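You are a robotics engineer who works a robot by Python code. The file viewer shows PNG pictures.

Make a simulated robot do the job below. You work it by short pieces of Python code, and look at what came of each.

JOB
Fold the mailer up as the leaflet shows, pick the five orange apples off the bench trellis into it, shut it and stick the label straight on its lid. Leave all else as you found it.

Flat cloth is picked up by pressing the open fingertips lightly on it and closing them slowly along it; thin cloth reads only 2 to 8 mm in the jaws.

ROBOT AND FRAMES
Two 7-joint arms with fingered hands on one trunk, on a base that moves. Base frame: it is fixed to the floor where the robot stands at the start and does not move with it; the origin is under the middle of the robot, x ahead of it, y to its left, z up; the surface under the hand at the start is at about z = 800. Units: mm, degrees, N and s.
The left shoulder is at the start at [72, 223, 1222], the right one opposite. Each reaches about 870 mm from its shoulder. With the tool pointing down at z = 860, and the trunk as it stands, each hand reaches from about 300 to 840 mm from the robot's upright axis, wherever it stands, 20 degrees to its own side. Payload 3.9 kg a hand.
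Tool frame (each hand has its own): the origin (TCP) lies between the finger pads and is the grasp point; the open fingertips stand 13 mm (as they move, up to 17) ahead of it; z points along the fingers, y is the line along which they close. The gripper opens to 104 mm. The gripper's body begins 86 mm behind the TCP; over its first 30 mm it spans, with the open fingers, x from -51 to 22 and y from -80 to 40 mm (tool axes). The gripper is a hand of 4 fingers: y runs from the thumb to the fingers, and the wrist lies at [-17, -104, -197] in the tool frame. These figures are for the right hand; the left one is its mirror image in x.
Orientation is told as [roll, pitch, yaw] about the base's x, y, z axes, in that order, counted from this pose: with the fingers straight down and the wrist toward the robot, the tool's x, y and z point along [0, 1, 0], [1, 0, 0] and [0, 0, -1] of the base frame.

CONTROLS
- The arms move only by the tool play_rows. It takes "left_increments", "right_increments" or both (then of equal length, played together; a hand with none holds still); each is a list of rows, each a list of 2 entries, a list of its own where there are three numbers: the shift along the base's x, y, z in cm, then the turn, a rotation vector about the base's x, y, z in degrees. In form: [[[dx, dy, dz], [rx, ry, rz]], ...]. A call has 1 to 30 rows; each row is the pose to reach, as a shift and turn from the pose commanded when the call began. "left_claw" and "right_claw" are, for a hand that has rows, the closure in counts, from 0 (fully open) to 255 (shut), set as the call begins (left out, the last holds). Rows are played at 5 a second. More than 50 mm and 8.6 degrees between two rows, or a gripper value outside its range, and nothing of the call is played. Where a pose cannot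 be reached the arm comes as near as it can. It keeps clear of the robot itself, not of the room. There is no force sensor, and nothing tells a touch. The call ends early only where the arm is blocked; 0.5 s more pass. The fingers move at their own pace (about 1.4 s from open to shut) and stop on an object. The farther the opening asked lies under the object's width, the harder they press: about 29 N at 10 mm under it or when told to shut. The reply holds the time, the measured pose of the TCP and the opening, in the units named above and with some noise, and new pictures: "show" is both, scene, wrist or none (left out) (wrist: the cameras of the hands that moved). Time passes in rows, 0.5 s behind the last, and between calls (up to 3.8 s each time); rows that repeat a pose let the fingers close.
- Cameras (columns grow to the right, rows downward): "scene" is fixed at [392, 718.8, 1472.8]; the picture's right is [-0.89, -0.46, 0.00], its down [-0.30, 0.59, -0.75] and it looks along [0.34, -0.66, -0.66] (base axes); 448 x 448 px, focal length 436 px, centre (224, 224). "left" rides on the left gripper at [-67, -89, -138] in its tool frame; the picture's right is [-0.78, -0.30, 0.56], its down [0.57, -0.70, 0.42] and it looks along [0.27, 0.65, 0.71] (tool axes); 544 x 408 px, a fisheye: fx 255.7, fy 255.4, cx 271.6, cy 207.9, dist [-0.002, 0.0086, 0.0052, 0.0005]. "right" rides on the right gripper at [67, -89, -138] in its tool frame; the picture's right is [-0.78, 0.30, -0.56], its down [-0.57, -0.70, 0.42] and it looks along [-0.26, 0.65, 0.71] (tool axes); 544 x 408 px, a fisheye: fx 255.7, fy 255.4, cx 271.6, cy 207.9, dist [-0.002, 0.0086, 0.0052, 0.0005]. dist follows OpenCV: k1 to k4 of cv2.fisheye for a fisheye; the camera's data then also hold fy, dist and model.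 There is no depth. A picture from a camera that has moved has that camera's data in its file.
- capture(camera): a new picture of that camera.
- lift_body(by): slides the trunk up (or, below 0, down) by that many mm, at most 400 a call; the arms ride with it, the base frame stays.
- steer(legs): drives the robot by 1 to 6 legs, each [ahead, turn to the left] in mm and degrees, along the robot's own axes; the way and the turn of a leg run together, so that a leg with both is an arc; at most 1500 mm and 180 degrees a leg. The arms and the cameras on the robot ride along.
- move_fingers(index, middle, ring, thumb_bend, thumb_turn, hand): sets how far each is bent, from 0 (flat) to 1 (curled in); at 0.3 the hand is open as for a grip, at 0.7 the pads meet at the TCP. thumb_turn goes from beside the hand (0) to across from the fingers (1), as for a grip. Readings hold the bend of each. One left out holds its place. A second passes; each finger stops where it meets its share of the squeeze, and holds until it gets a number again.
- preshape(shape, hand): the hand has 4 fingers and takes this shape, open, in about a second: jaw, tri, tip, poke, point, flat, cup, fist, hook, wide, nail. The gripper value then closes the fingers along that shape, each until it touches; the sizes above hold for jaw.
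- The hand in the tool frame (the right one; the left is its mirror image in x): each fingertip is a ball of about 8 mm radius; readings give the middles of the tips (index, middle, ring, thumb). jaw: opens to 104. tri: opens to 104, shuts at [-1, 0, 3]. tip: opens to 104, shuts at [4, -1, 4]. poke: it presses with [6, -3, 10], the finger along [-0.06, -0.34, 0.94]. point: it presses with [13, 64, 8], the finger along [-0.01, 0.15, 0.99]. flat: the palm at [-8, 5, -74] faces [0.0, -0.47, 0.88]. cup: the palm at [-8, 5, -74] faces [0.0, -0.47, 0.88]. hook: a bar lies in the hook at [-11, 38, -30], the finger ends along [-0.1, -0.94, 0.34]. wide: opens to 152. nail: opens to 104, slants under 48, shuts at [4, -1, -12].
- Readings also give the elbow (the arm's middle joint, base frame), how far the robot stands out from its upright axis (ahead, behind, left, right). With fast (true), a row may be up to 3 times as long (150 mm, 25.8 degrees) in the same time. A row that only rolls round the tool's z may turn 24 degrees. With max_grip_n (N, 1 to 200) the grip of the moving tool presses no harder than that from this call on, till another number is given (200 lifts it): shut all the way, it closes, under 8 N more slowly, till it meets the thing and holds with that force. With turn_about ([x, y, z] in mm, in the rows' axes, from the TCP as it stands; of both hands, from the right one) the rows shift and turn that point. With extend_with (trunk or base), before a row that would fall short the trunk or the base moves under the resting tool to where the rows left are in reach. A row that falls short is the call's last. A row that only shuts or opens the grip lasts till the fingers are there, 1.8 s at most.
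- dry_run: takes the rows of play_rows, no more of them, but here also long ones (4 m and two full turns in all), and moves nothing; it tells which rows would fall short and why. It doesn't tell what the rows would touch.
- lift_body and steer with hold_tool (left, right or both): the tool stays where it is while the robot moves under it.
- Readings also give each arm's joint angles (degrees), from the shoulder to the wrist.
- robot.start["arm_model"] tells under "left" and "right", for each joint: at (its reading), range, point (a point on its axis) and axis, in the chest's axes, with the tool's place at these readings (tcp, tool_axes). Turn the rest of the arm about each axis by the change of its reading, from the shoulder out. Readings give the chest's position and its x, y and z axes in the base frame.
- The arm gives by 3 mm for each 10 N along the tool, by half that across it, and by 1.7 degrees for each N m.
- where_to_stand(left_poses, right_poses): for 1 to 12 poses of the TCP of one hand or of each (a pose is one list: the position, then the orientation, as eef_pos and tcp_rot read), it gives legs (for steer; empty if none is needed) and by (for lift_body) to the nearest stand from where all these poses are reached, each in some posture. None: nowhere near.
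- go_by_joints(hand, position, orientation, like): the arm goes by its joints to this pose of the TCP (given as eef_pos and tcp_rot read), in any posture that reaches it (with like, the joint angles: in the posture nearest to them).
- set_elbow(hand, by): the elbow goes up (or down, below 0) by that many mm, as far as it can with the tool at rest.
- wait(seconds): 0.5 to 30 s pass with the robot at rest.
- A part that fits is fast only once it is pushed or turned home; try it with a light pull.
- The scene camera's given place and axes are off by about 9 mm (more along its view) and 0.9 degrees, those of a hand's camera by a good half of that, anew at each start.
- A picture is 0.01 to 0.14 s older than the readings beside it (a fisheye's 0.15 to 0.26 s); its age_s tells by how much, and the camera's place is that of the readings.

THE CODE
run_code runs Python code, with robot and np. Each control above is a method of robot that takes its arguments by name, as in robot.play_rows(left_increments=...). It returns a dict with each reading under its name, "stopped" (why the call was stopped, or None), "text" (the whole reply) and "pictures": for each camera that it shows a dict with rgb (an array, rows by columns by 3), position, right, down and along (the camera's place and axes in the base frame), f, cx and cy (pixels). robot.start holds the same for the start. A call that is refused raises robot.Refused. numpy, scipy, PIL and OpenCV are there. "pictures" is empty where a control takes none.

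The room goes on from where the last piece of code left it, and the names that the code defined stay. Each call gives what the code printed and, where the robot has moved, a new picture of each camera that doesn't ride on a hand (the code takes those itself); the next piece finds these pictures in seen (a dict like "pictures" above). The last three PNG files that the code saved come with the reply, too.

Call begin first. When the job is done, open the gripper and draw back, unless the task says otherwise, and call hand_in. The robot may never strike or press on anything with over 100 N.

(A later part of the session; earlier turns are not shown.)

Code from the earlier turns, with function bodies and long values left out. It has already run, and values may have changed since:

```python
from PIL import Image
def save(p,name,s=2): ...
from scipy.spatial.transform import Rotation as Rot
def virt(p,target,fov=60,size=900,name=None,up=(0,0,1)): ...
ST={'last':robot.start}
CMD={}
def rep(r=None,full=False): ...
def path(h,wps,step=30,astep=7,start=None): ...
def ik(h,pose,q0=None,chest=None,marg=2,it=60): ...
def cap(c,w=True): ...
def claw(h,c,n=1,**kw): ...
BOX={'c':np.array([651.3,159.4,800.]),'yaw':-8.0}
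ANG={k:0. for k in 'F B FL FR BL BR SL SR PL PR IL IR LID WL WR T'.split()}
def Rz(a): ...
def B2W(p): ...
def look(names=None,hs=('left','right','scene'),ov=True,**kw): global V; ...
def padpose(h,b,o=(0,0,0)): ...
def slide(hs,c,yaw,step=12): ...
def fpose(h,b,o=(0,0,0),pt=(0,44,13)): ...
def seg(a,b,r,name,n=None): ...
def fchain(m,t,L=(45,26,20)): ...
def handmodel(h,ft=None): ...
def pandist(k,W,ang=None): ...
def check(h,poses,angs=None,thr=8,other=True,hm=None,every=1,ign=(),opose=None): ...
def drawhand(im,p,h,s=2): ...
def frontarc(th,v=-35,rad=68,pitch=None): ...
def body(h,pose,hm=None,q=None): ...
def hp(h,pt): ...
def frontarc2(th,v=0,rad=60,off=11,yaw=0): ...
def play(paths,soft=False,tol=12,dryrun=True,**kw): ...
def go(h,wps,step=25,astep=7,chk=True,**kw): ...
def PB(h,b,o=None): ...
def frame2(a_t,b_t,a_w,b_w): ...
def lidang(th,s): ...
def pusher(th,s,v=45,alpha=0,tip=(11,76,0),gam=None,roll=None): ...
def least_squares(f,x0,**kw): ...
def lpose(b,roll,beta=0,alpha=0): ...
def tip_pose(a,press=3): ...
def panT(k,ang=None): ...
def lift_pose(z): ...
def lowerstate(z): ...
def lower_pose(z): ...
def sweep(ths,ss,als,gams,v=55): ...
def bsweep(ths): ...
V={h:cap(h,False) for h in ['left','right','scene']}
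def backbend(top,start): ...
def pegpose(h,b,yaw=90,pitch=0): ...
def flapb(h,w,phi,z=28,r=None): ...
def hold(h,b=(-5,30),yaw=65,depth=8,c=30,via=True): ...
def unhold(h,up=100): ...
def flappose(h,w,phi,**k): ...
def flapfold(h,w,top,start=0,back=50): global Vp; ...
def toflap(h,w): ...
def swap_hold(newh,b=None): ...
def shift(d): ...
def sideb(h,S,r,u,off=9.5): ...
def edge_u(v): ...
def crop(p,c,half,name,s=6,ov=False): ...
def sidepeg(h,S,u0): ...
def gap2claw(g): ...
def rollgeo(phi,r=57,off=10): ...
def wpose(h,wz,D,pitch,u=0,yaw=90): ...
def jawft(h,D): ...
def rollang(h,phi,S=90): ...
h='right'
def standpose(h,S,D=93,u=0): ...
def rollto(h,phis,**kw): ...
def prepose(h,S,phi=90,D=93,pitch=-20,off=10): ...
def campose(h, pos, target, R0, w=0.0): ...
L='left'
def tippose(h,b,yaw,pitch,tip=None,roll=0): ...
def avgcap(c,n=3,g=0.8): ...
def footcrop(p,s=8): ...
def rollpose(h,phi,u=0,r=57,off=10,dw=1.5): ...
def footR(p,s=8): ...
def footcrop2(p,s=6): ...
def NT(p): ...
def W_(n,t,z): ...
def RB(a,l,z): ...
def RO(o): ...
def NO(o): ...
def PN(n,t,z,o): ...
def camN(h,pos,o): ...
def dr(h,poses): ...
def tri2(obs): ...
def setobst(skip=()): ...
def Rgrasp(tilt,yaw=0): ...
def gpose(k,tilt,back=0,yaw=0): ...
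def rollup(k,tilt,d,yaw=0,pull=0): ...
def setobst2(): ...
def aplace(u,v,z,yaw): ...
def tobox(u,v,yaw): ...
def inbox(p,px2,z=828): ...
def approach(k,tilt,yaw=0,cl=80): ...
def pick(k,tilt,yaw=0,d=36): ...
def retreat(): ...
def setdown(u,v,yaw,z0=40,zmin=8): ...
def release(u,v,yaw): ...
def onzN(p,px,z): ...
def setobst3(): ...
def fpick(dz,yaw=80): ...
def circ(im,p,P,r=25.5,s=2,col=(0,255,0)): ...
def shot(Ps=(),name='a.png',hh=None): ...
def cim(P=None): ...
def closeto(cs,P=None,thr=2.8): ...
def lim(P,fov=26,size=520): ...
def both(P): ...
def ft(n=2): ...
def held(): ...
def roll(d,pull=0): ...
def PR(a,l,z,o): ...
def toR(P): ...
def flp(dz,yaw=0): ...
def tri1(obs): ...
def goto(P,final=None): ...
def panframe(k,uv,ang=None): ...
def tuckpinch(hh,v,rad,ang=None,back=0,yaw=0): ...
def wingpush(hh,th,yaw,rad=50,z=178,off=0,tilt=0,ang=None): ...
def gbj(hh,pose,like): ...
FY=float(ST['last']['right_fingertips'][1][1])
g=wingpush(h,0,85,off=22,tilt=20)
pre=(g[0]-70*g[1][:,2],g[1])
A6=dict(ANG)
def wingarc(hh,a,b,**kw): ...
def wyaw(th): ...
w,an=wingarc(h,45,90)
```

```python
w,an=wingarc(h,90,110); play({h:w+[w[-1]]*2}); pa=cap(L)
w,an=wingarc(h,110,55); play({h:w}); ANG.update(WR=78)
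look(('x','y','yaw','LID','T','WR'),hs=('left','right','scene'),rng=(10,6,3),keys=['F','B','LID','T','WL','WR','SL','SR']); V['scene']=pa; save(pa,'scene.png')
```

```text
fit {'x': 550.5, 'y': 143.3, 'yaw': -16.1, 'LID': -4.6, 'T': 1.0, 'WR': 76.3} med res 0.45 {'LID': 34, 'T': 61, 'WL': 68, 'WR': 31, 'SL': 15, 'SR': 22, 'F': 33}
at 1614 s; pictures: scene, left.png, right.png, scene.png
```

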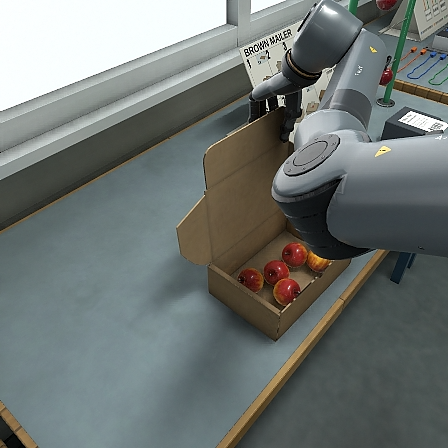

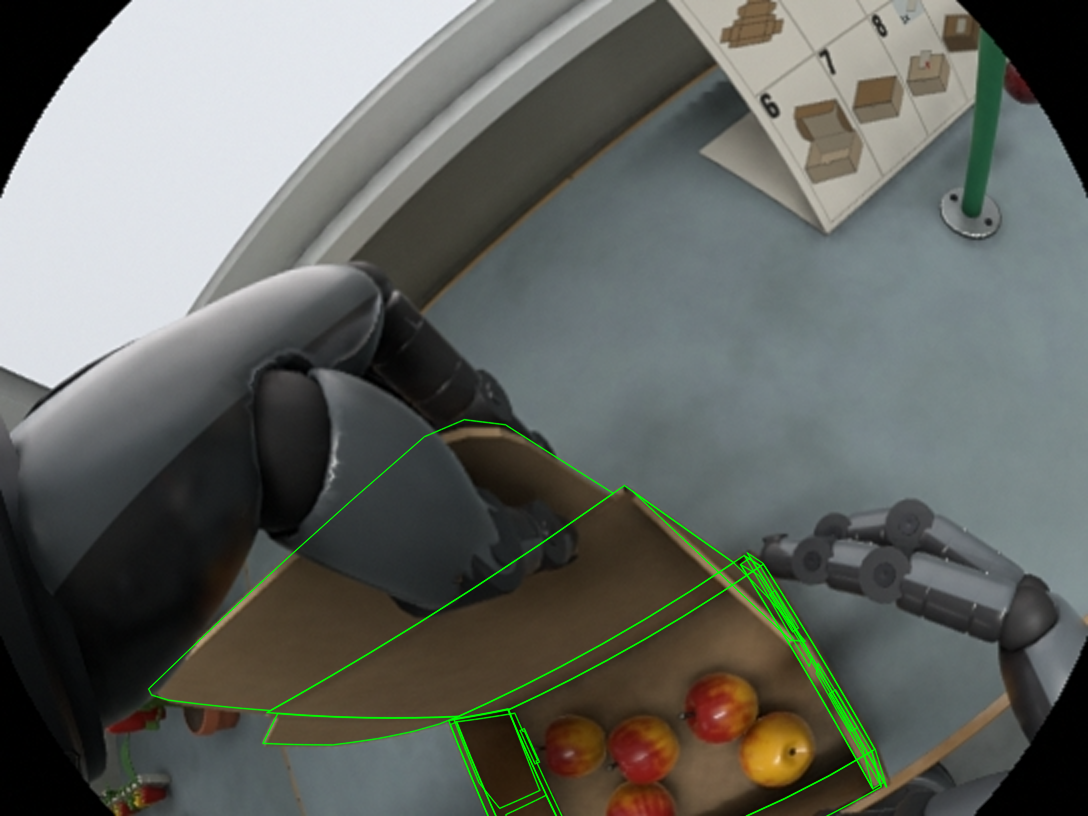

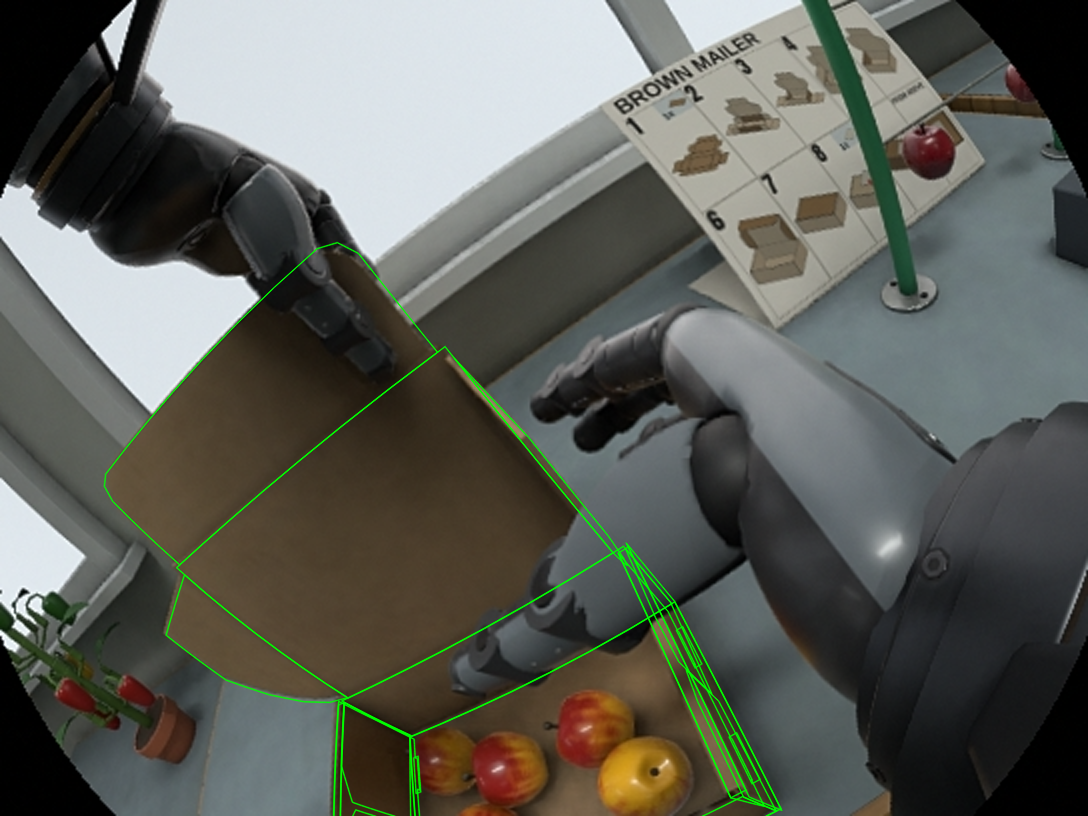

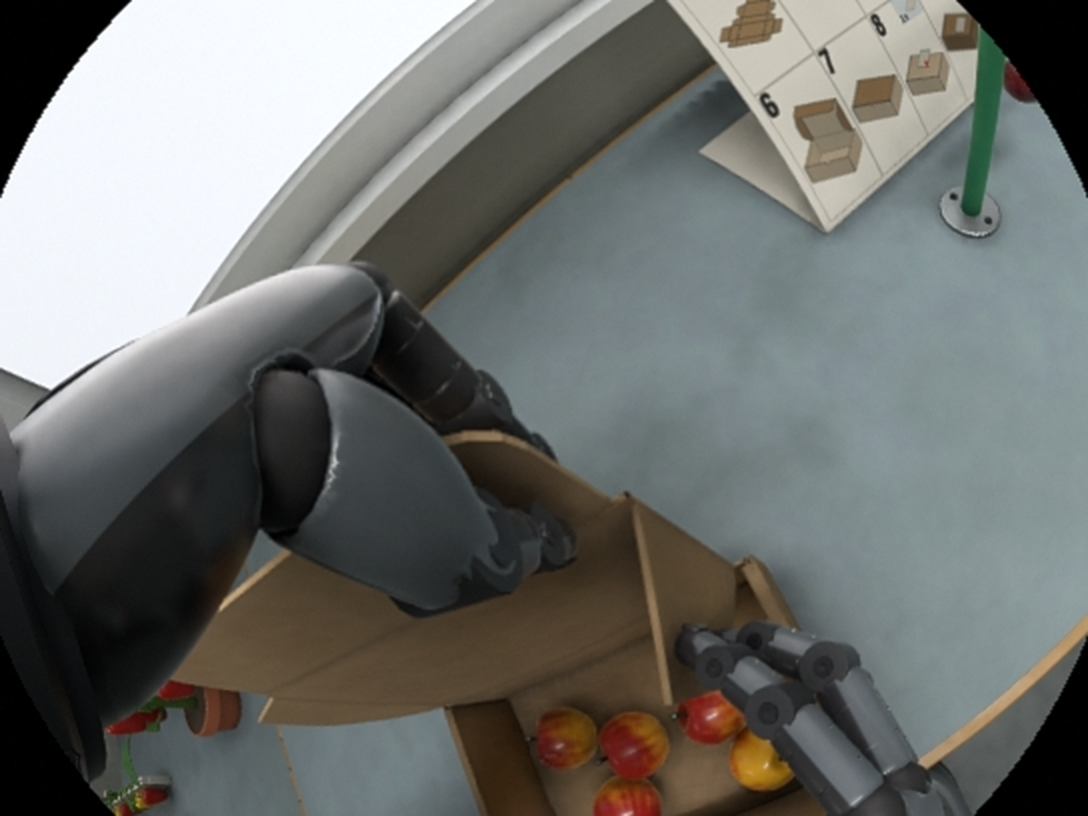

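```python
def lidrot(pose,d):
    Hh=B2W([82.5,0,79.5]); Rr=Rot.from_rotvec(Rz(BOX['yaw'])@np.array([0,-d,0.]),degrees=True).as_matrix(); return (Hh+Rr@(pose[0]-Hh),Rr@pose[1])
g=CMD[h]; go(h,[(g[0]+Rz(BOX['yaw'])@[-30,-70,-10],g[1])],step=15)
P0L=CMD[L]; ims=[]
for d0,d1 in ((0,10),(10,20),(20,30)):
    play({L:[lidrot(P0L,d) for d in np.linspace(d0,d1,6)[1:]]})
    ANG['LID']=-4.6+d1
    look(('x','y','yaw','LID','T','WR'),hs=('left','right','scene'),rng=(10,6,3),keys=['F','B','LID','T','WL','WR','SL','SR'])
    ims.append(np.vstack([virt(V['left'],B2W([40,-115,100]),40,500)['rgb'],virt(V['right'],B2W([40,-115,100]),45,500)['rgb']]))
Image.fromarray(np.hstack(ims)).save('scene.png'); rep()
```

```text
check right 6 {} q [-22.  13.  -4.  93. -71.  21. 155.]
fit {'x': 550.0, 'y': 144.3, 'yaw': -16.5, 'LID': 5.6, 'T': -2.1, 'WR': 76.3} med res 0.48 {'B': 1, 'LID': 40, 'T': 47, 'WL': 65, 'WR': 38, 'SL': 18, 'SR': 45, 'F': 15}
fit {'x': 546.3, 'y': 145.3, 'yaw': -16.4, 'LID': 14.7, 'T': -3.9, 'WR': 76.3} med res 0.36 {'B': 1, 'LID': 40, 'T': 12, 'WR': 40, 'SL': 15, 'SR': 36, 'WL': 10}
fit {'x': 549.1, 'y': 145.8, 'yaw': -17.4, 'LID': 23.5, 'T': -0.4, 'WR': 76.3} med res 0.45 {'LID': 41, 'T': 8, 'WR': 41, 'SL': 13, 'SR': 36, 'WL': 2}
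left [ 536.5   54.9 1046.1] [  0.7 -23.4 -18.5] gap 0.0 err [ 0.5 -1.1  3.5] [-0.3  0.  -0.1]
right [475.2 -31.9 983.2] [ 69.8   0.2 -50.3] gap 92.1 err [ 0.3 -0.1  1.1] [ 0.   0.3 -0.2]
t 1621.3 base [67.3, 319.6, -18.4] chest [65.1, 320.3, 1384.6] stopped None
at 1621 s; pictures: scene, left.png, right.png, scene.png
```

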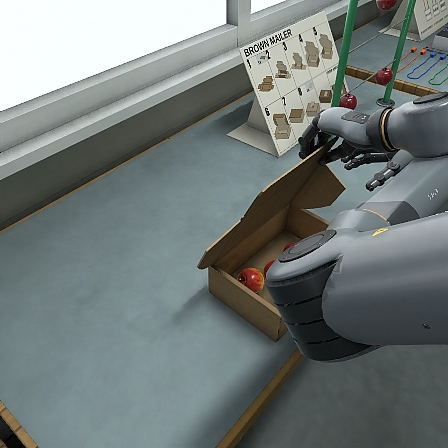

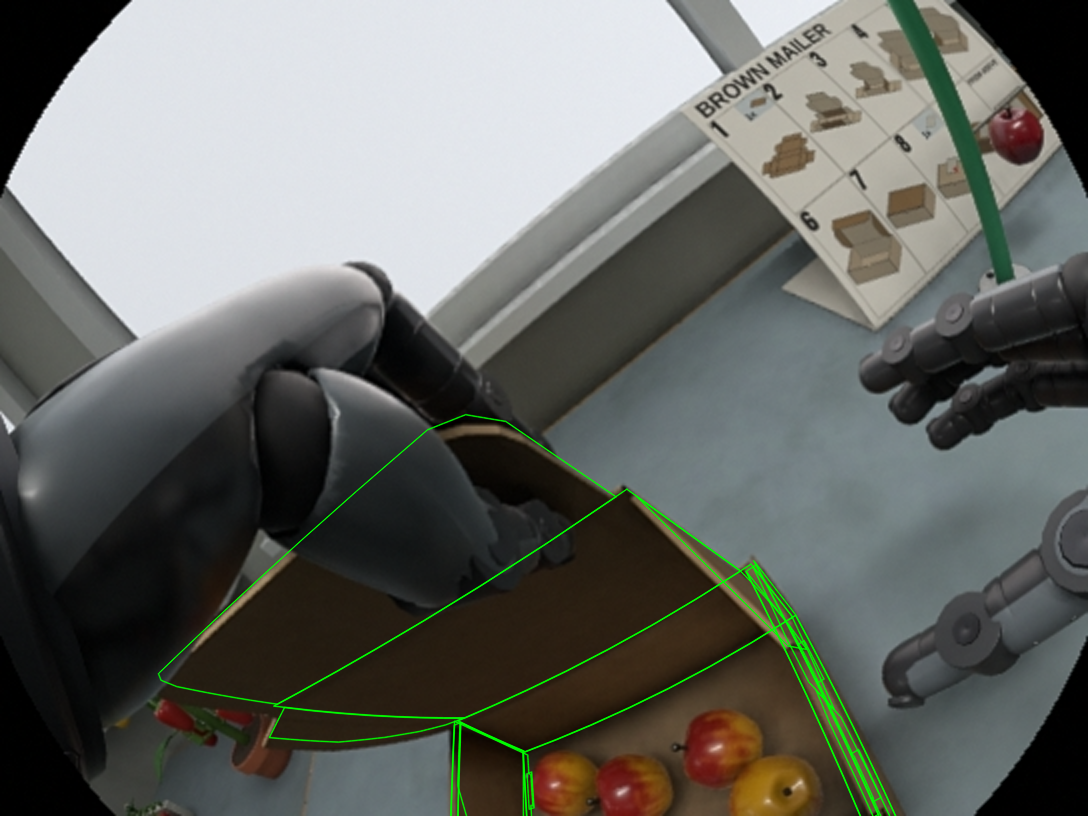

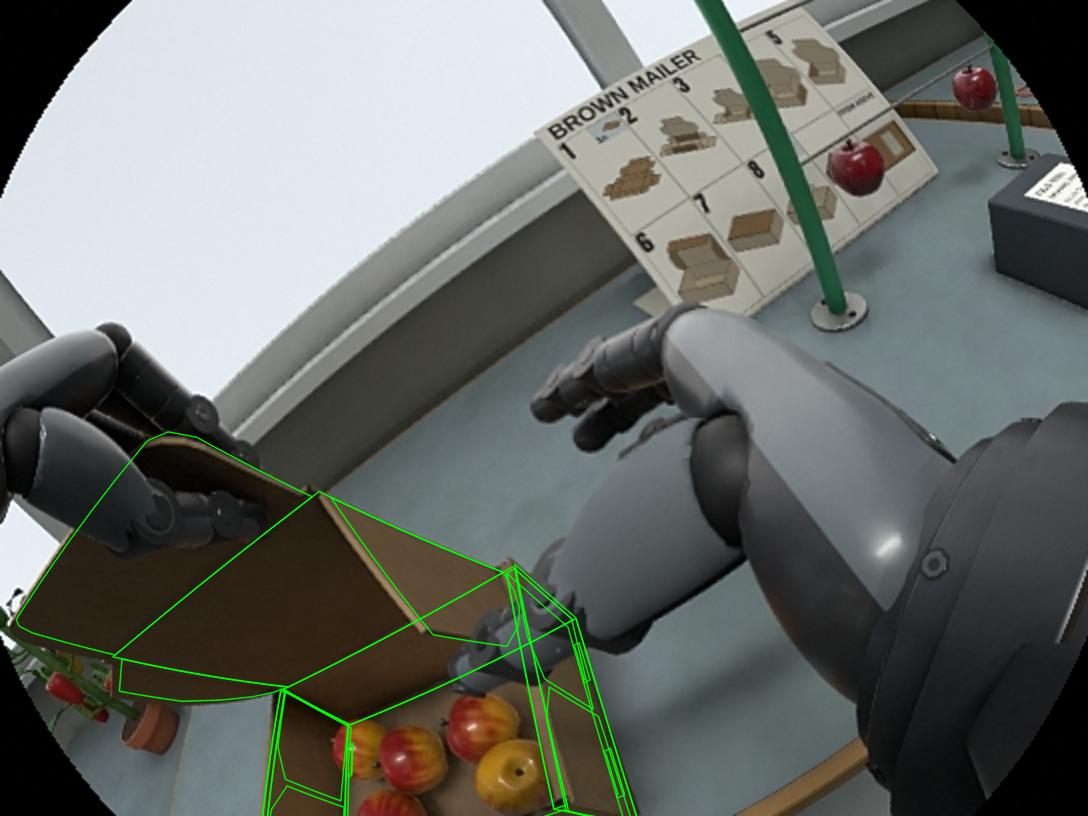

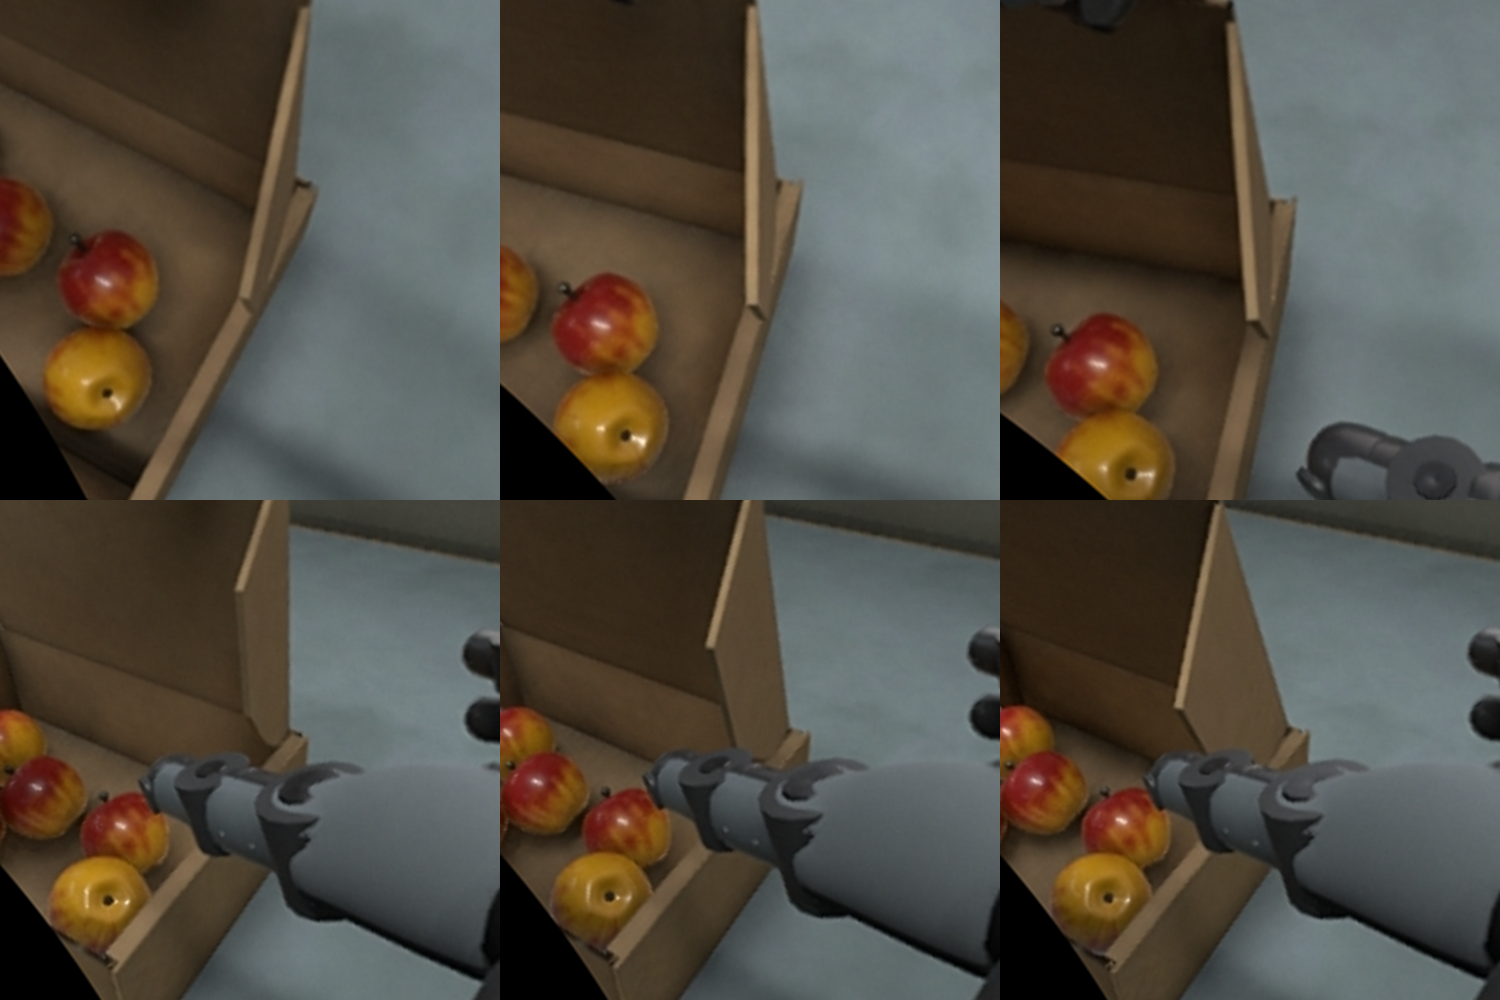

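```python
play({L:[lidrot(P0L,d) for d in np.linspace(30,2,12)[1:]]})
claw(L,110,3)
g=CMD[L]; go(L,[(g[0]-100*g[1][:,2],g[1])],step=15,chk=False); ANG.update(LID=0,T=0)
look(('x','y','yaw','LID','T'),hs=('left','right','scene'),rng=(10,6,3),keys=['F','B','LID','T','WL','SL','SR']); rep()
```

```text
fit {'x': 553.4, 'y': 141.9, 'yaw': -15.1, 'LID': 3.7, 'T': -3.2} med res 0.47 {'F': 41, 'B': 1, 'LID': 40, 'T': 79, 'WL': 64, 'SL': 15, 'SR': 65}
left [ 624.4   30.4 1155.1] [ -0.2   4.8 -18.2] gap 59.2 err [-0.4  0.8  0.5] [-0.2  0.2  0.2]
right [475.4 -31.8 983.3] [ 69.8   0.2 -50.3] gap 92.1 err [0.5 0.  1.2] [ 0.   0.3 -0.2]
t 1628.4 base [67.3, 319.6, -18.4] chest [65.3, 320.4, 1384.7] stopped None
at 1628 s; pictures: scene, left.png, right.png, scene.png
```

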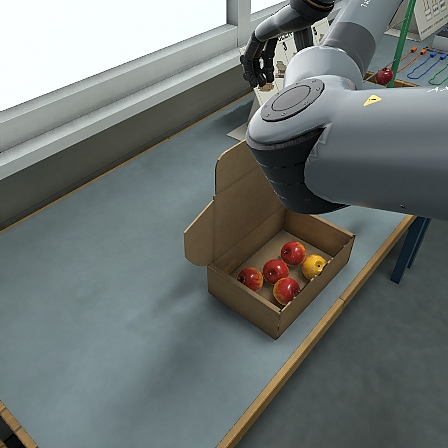

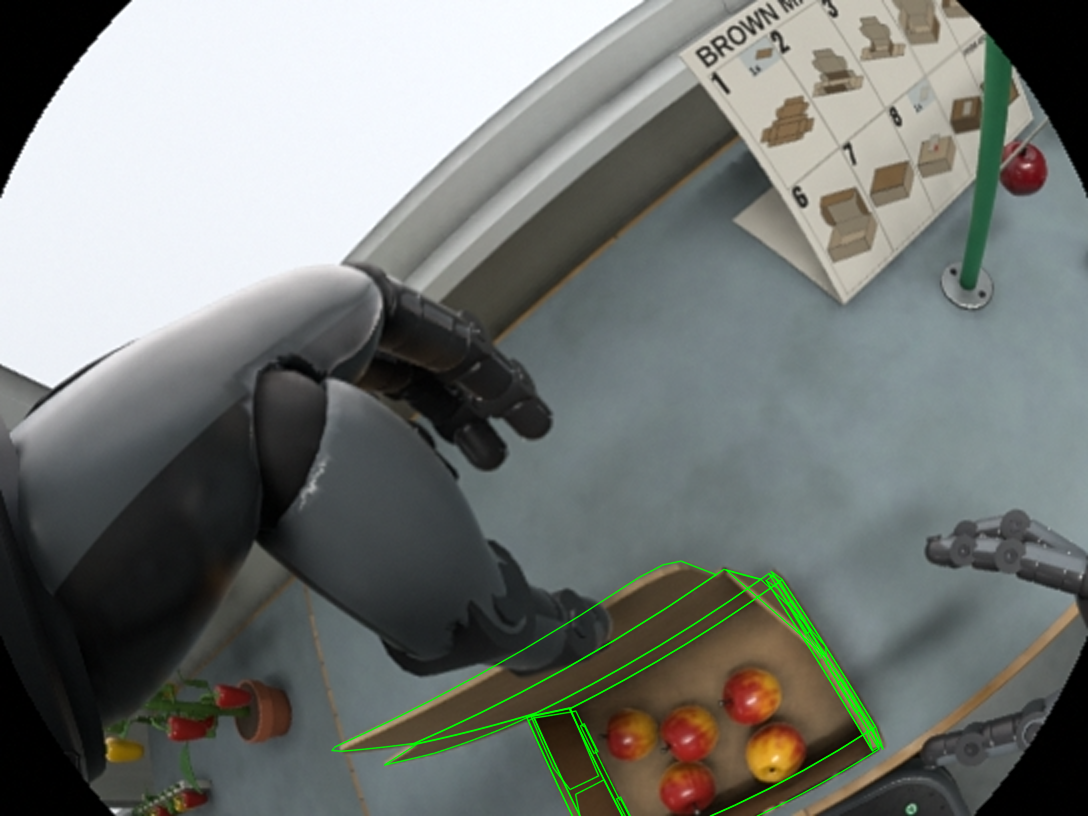

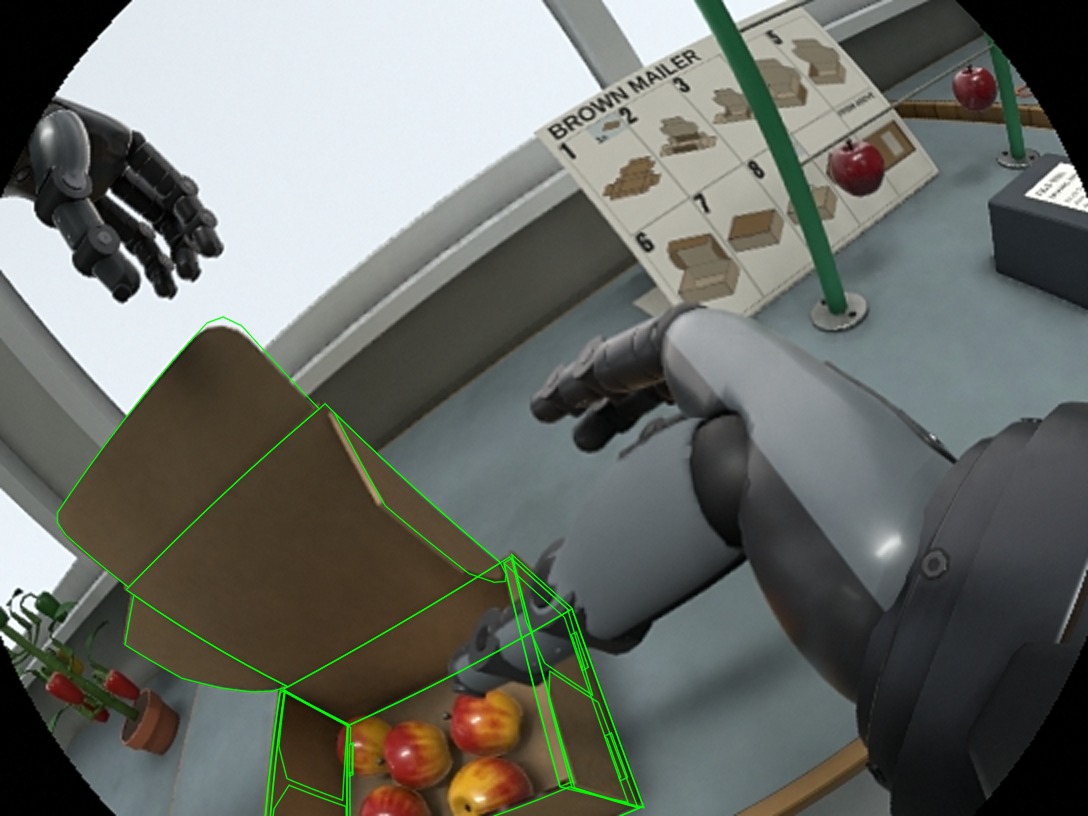

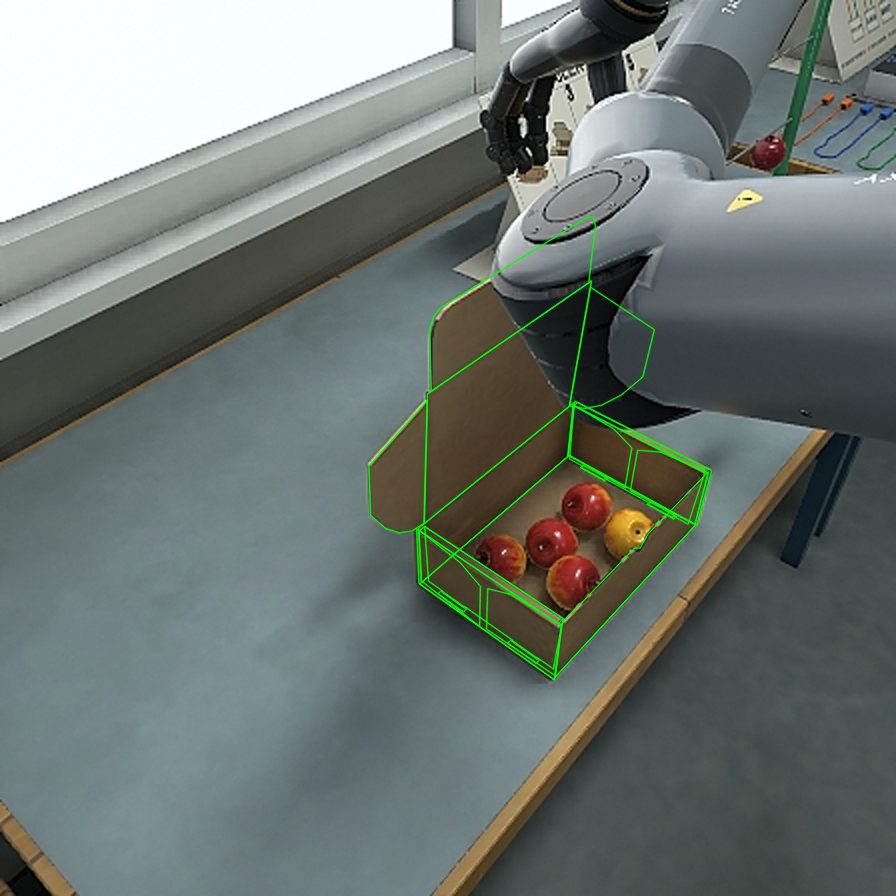

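```python
claw(L,30,1)
g=wingpush(L,0,85,off=22,tilt=20); pre=(g[0]-70*g[1][:,2],g[1])
w=path(L,[PB(L,[50,170,370],[0,0,-10]),PB(L,[10,300,290],[-35,0,-10]),pre],28,7); print(len(w),dr(L,w[:30])); check(L,w); play({L:w})
claw(h,110,1)
w=path(h,[PB(h,[-30,-260,270],[45,0,0]),PB(h,[0,-220,370],[0,0,10]),PB(h,[50,-80,370],[0,0,10]),tuckpinch(h,88,14,back=95)],28,7); print(len(w),dr(h,w[:30])); check(h,w)
rep(full=True)
```

```text
22 ok
check left 22 {} q [ -3.  38.  -7.  98. 101. -36.   8.]
27 ok
check right 27 {'IK': (-61.9, 23)} q [ 140.    9. -144.  102.   80.  -19.  123.]
left [ 658.4  346.5 1016.3] [-70.1   0.  -10. ] gap 91.1 err [-0.9 -0.2  1.3] [-0.1  0.   0.1]
   j [-3.5, 36.4, -6.3, 97.8, 100.1, -37.0, 8.3] elb [265.6, 668.6, 1148.8] bend [0.35, 0.35, 0.35, 0.35, 0.98] tips [[-12.1, 54.9, 4.3], [11.3, 54.1, 4.1], [34.4, 53.8, 0.2], [0.0, -55.5, 2.8]]
right [475.  -31.8 983.6] [ 69.8   0.2 -50.3] gap 61.0 err [0.1 0.  1.5] [ 0.   0.3 -0.2]
   j [-22.5, 14.7, -4.5, 93.4, -70.1, 20.1, 155.5] elb [-48.2, 52.7, 1119.5] bend [0.47, 0.47, 0.47, 0.46, 1.0] tips [[10.1, 36.8, 4.3], [-10.3, 37.1, 3.8], [-32.7, 38.6, 0.3], [0.0, -36.5, 3.8]]
t 1635.8 base [67.3, 319.5, -18.4] chest [65.1, 320.9, 1386.0] stopped None
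at 1636 s; pictures: scene
```

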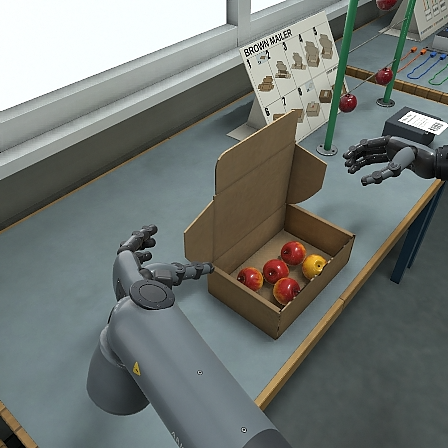

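```python
go(h,[(B2W([-60,-310,300]),CMD[h][1])],step=25)
ps=PB(h,[-50,-320,330],[0,0,10]); q,e=ik(h,ps,[0,40,0,125,50,-90,10]); print(np.round(q),e); gbj(h,ps,q)
w=path(h,[PB(h,[10,-200,370],[0,0,10]),PB(h,[50,-60,370],[0,0,5]),tuckpinch(h,88,14,back=95)],28,7); print(len(w),dr(h,w[:30])); check(h,w); play({h:w})
look(('x','y','yaw','LID','T'),hs=('left','right','scene'),rng=(6,3),keys=['F','B','LID','T','WL','SL','SR']); rep(full=True)
```

```text
check right 7 {} q [-31.  42.   6. 106. -56.  21. 170.]
[ -4.  41.   7. 130.  44. -83.   8.] 0.10095367936675427
[] None
left [ 658.4  346.4 1016.3] [-70.1   0.  -10. ] gap 91.1 err [0. 0. 0.] [ 0. -0. -0.]
   j [-3.6, 36.5, -6.3, 98.0, 100.0, -37.0, 8.5] elb [266.0, 667.8, 1150.9] bend [0.35, 0.35, 0.35, 0.35, 0.98] tips [[-12.1, 54.9, 4.3], [11.3, 54.1, 4.1], [34.4, 53.8, 0.2], [0.0, -55.5, 2.8]]
right [ 421.1 -154.  1129.5] [ 0.1  0.  -5.1] gap 61.1 err [0. 0. 0.] [ 0.  0. -0.]
   j [-4.3, 42.2, 7.3, 130.1, 44.7, -82.5, 8.6] elb [6.4, -106.3, 1170.1] bend [0.47, 0.47, 0.47, 0.46, 0.99] tips [[10.1, 36.8, 4.3], [-10.3, 37.1, 3.8], [-32.4, 36.7, -0.6], [-0.8, -38.8, 3.7]]
t 1643.2 base [67.3, 319.6, -18.4] chest [65.5, 320.5, 1385.2] stopped None
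18 ok
check right 18 {} q [ 48.   9. -47.  94.  12. -95.  58.]
fit {'x': 552.6, 'y': 142.3, 'yaw': -15.6, 'LID': 2.7, 'T': -0.9} med res 0.5 {'LID': 5, 'T': 81, 'WL': 65, 'SR': 19, 'F': 10, 'SL': 41}
left [ 658.6  347.2 1015.2] [-70.2   0.  -10. ] gap 91.1 err [ 0.2  0.8 -1.1] [-0.1  0.  -0. ]
   j [-3.6, 36.5, -6.3, 98.0, 100.0, -37.0, 8.4] elb [263.0, 670.7, 1149.0] bend [0.35, 0.35, 0.35, 0.35, 0.98] tips [[-12.1, 54.9, 4.3], [11.3, 54.1, 4.1], [34.4, 53.8, 0.2], [0.0, -55.5, 2.8]]
right [ 648.   206.8 1150. ] [ -0.2   0.2 -14.7] gap 61.1 err [-0.1 -0.7 -0.3] [-0.2  0.1  0.4]
   j [50.3, 11.9, -50.0, 94.4, 15.6, -93.5, 60.9] elb [295.0, 9.3, 1216.9] bend [0.47, 0.47, 0.47, 0.46, 0.99] tips [[10.1, 36.8, 4.3], [-10.3, 37.1, 3.8], [-32.4, 36.7, -0.6], [-0.8, -38.8, 3.7]]
t 1647.8 base [67.3, 319.6, -18.4] chest [65.3, 320.9, 1385.9] stopped None
at 1648 s; pictures: scene, left.png, right.png, scene.png
```

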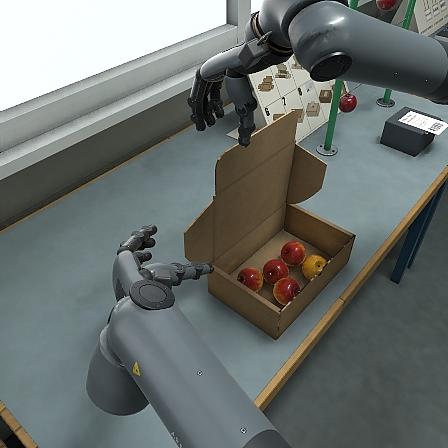

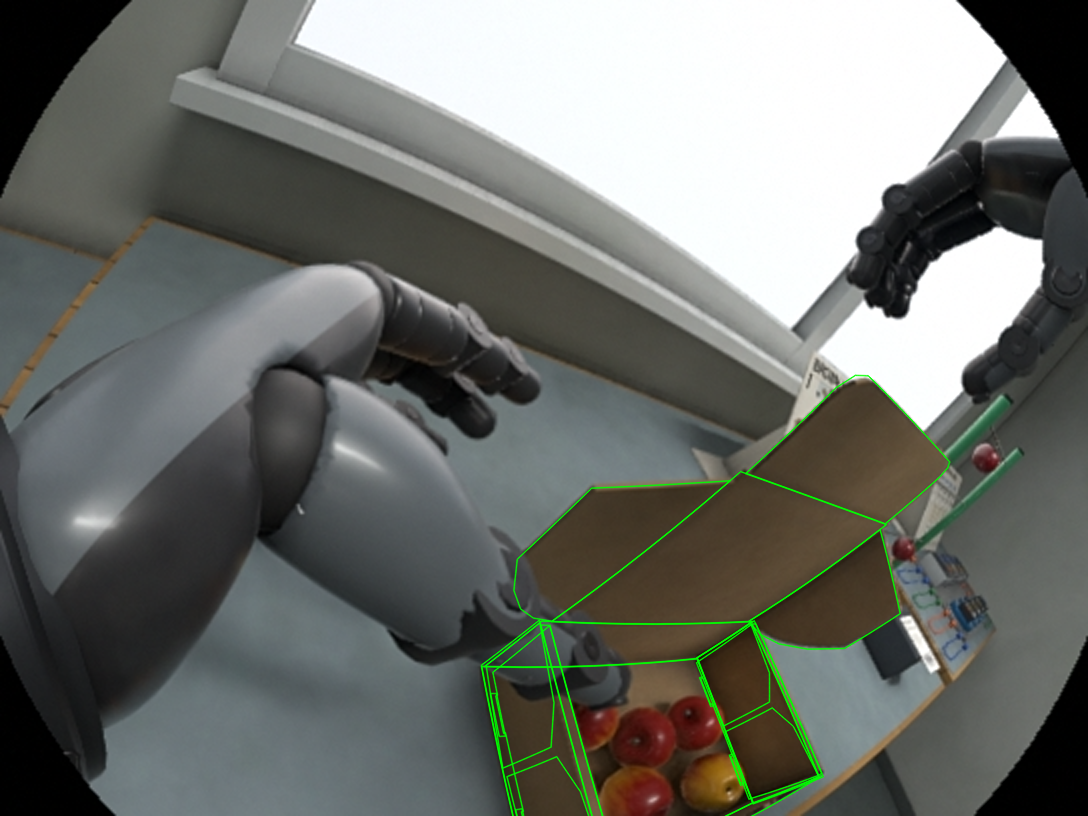

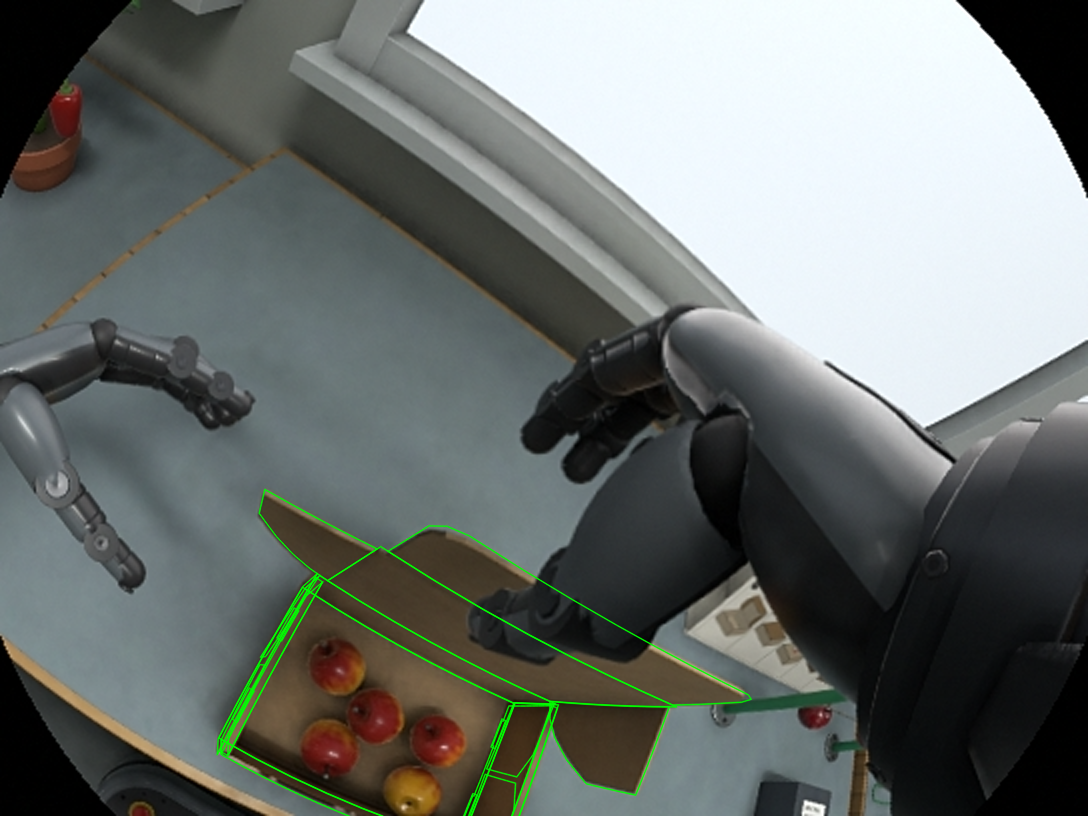

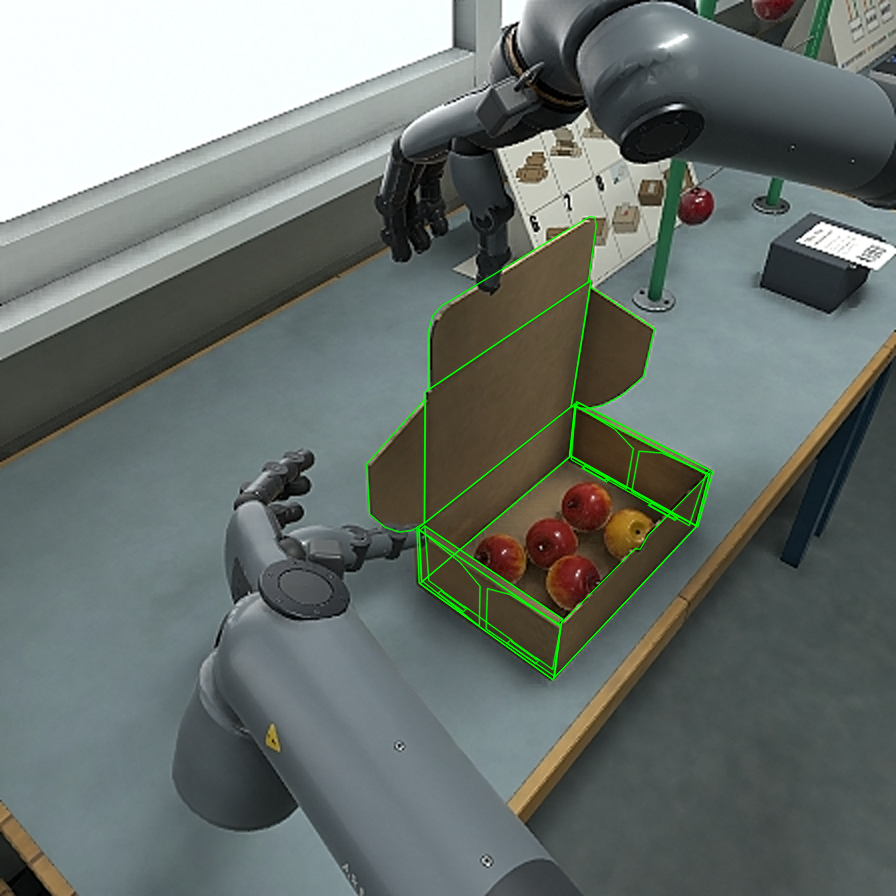

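```python
go(h,[tuckpinch(h,88,14)],step=12,chk=False); claw(h,255,2,max_grip_n=25); print(ST['last']['right_finger_gap'],ST['last']['right_fingertips'])
A6=dict(ANG); A6['LID']=-6; A6['T']=0
go(h,[tuckpinch(h,88,14,A6)],step=5,astep=2,chk=False); ANG.update(LID=-6,T=0)
FY=54.2
def wyaw(th): return np.interp(th,[0,45,90,125],[85,66,55,50])
go(L,[wingpush(L,0,85,off=14,tilt=20),wingpush(L,0,85,off=3,tilt=20)],step=12,chk=False)
w,an=wingarc(L,0,90); check(L,w,an,thr=-2); play({L:w+[w[-1]]}); ANG.update(WL=95,LID=-4)
look(('x','y','yaw','LID','T','WL'),hs=('left','right','scene'),rng=(10,6,3),keys=['F','B','LID','T','WL','WR','SL','SR']); rep(full=True)
```

```text
0.1 [[7.3, 2.5, 4.2], [-10.8, 3.7, 3.4], [-31.1, 3.3, 0.8], [-0.4, -10.3, 2.7]]
check left 19 {'WL/index2': (-5.4, 0), 'WL/index3': (-2.4, 0), 'WL/indextip': (-6.7, 18)} q [-27. -15. -17. 110.  20. -18.  38.]
fit {'x': 558.4, 'y': 137.9, 'yaw': -14.2, 'LID': -3.9, 'T': -1.5, 'WL': 95.0} med res 0.17 {'F': 12, 'LID': 31, 'T': 29, 'WL': 32, 'WR': 39, 'SR': 17, 'B': 2, 'SL': 35}
left [575.9 232.8 994.4] [-70.    0.5  19.2] gap 91.2 err [-1.8  0.9 -0.3] [-0.2  0.5 -0.2]
   j [19.4, 54.6, -63.1, 116.6, 139.7, 48.2, -6.2] elb [366.2, 682.5, 1214.2] bend [0.35, 0.35, 0.35, 0.35, 0.98] tips [[-11.9, 52.9, 4.7], [11.3, 54.1, 4.1], [34.4, 53.8, 0.2], [0.0, -55.5, 2.8]]
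right [ 676.9  199.  1054.8] [  0.    6.7 -15.4] gap 0.1 err [ 1.5 -0.4  0.5] [0.  0.  0.2]
   j [51.7, 10.5, -55.2, 77.6, 22.0, -81.0, 61.6] elb [304.8, 17.8, 1216.2] bend [0.7, 0.71, 0.71, 0.68, 1.0] tips [[7.6, 2.6, 4.2], [-10.7, 4.0, 3.0], [-30.1, 3.6, 0.4], [-0.2, -9.7, 1.8]]
t 1661.5 base [67.3, 319.6, -18.4] chest [64.2, 321.1, 1383.9] stopped None
at 1662 s; pictures: scene, left.png, right.png, scene.png
```

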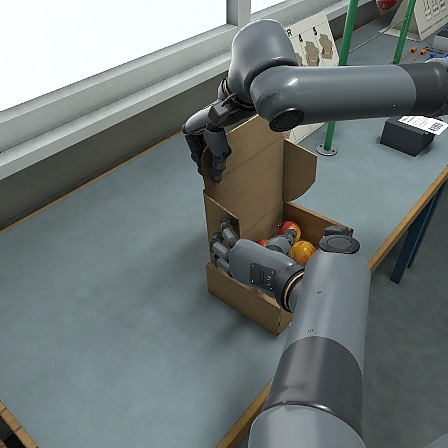

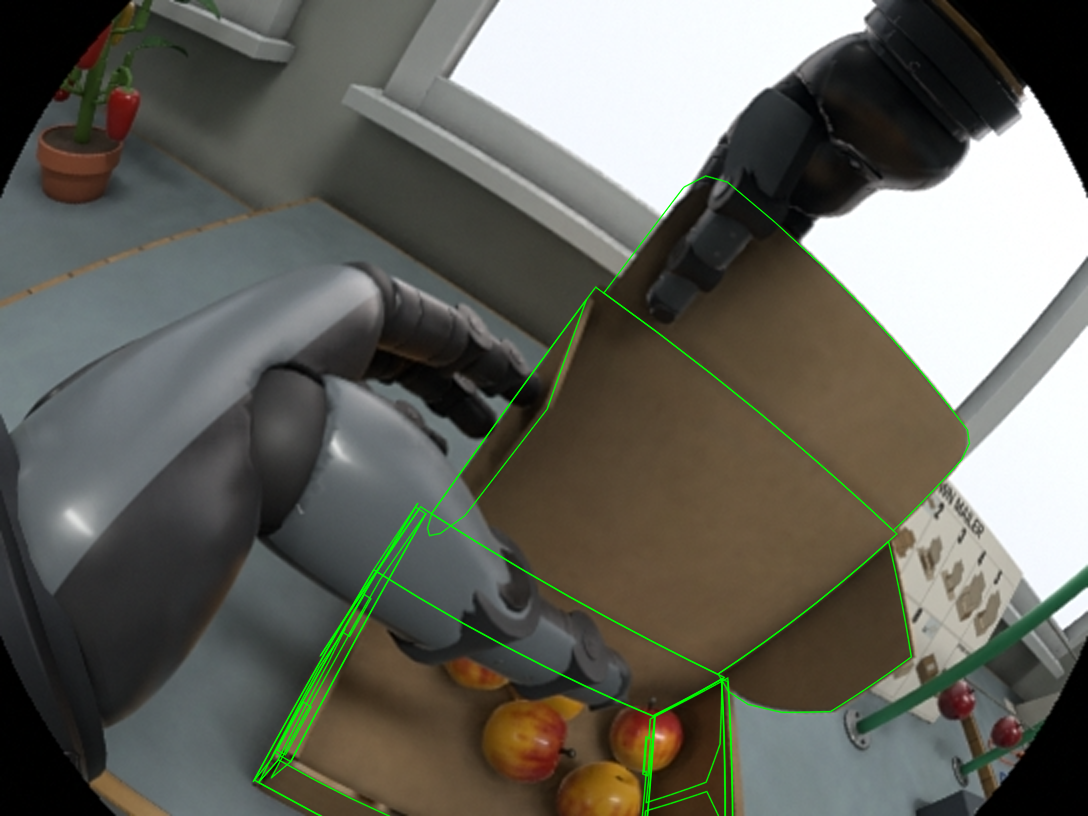

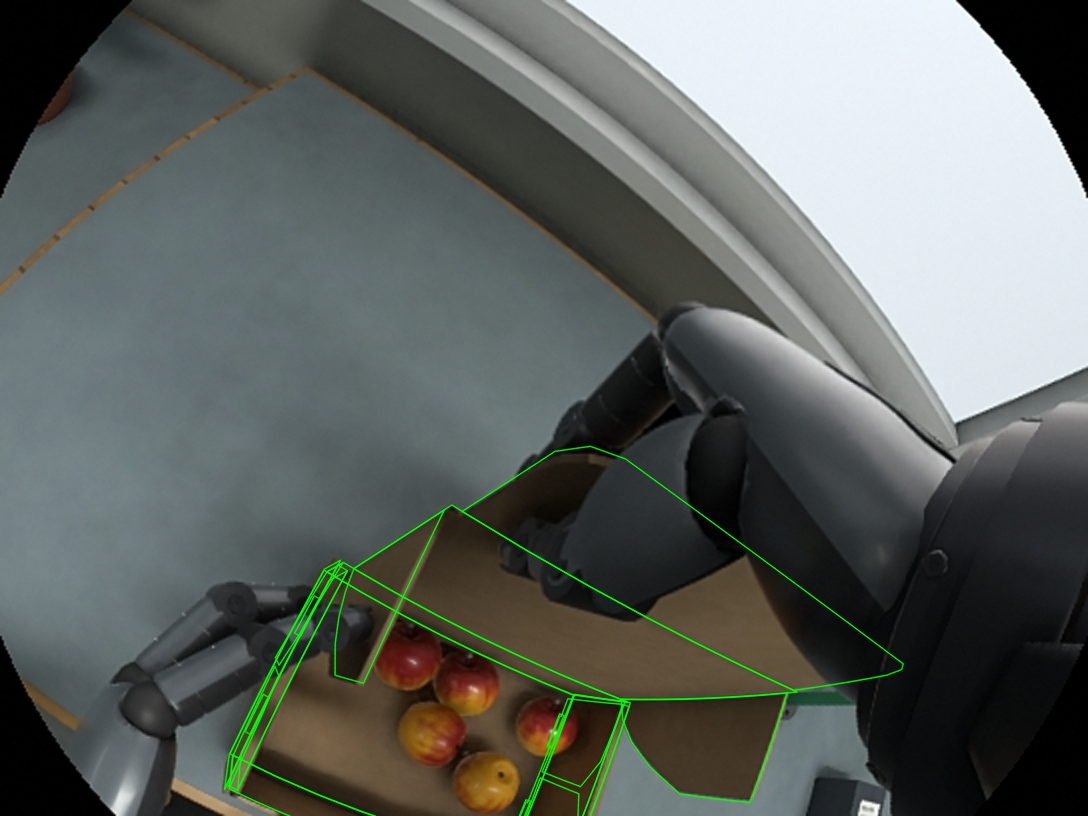

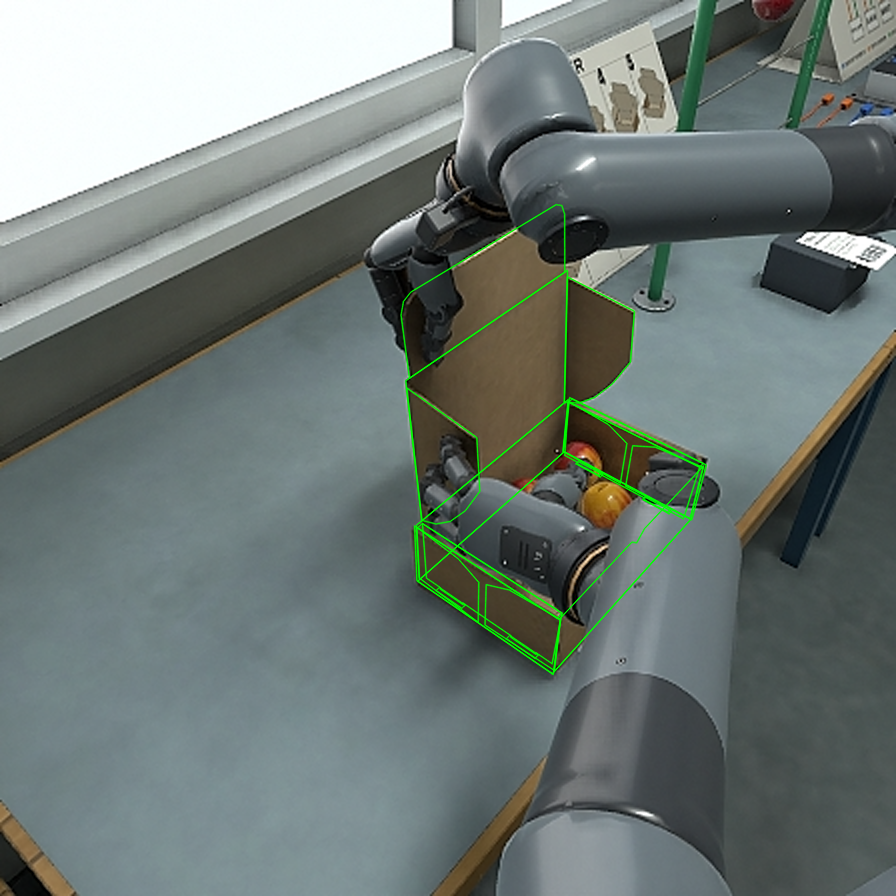

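```python
w,an=wingarc(L,92,107); play({L:path(L,[w[0]],5,3)+w+[w[-1]]*2}); pa=cap(h)
w,an=wingarc(L,107,55); play({L:w}); ANG.update(WL=77)
g=CMD[L]; go(L,[(g[0]+Rz(BOX['yaw'])@[-30,70,-10],g[1])],step=15)
A0=dict(ANG); A0['LID']=0; 
play({h:[lidrot(CMD[h],d) for d in (2,4)]}); claw(h,110,3)
g=CMD[h]; go(h,[(g[0]-100*g[1][:,2],g[1])],step=15,chk=False); ANG.update(LID=0,T=0)
look(('x','y','yaw','LID','T','WL','WR'),hs=('left','right','scene'),rng=(10,6,3),keys=['F','B','LID','T','WL','WR','SL','SR']); rep(full=True)
```

```text
check left 6 {} q [ 10.  70. -59. 118. 121.  34.  14.]
fit {'x': 564.6, 'y': 141.7, 'yaw': -17.6, 'LID': 4.2, 'T': -3.3, 'WL': 77.0, 'WR': 76.1} med res 0.49 {'B': 3, 'LID': 58, 'T': 85, 'WL': 56, 'SL': 53, 'SR': 21, 'F': 2, 'WR': 22}
left [583.  333.6 980.3] [-70.    0.3  12.2] gap 91.8 err [-1.  -0.9 -1.8] [-0.1  0.3 -0. ]
   j [9.5, 69.1, -58.7, 117.2, 120.4, 33.7, 14.6] elb [333.7, 737.3, 1264.2] bend [0.34, 0.35, 0.35, 0.35, 0.98] tips [[-11.7, 53.1, 3.2], [11.3, 54.1, 4.1], [34.4, 53.8, 0.2], [0.0, -55.5, 2.8]]
right [ 668.4  202.8 1154.6] [  0.1   2.6 -15.6] gap 57.5 err [ 0.4  1.8 -0.3] [-0.  -0.1 -0. ]
   j [56.2, 13.2, -51.0, 88.8, 23.0, -91.7, 62.2] elb [310.7, 3.5, 1239.3] bend [0.48, 0.48, 0.47, 0.48, 1.0] tips [[9.1, 37.1, 3.6], [-10.8, 37.0, 3.8], [-33.5, 36.8, 0.0], [-0.5, -38.6, 3.0]]
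t 1673.1 base [67.3, 319.5, -18.4] chest [64.9, 321.0, 1386.6] stopped None
at 1673 s; pictures: scene, left.png, right.png, scene.png
```

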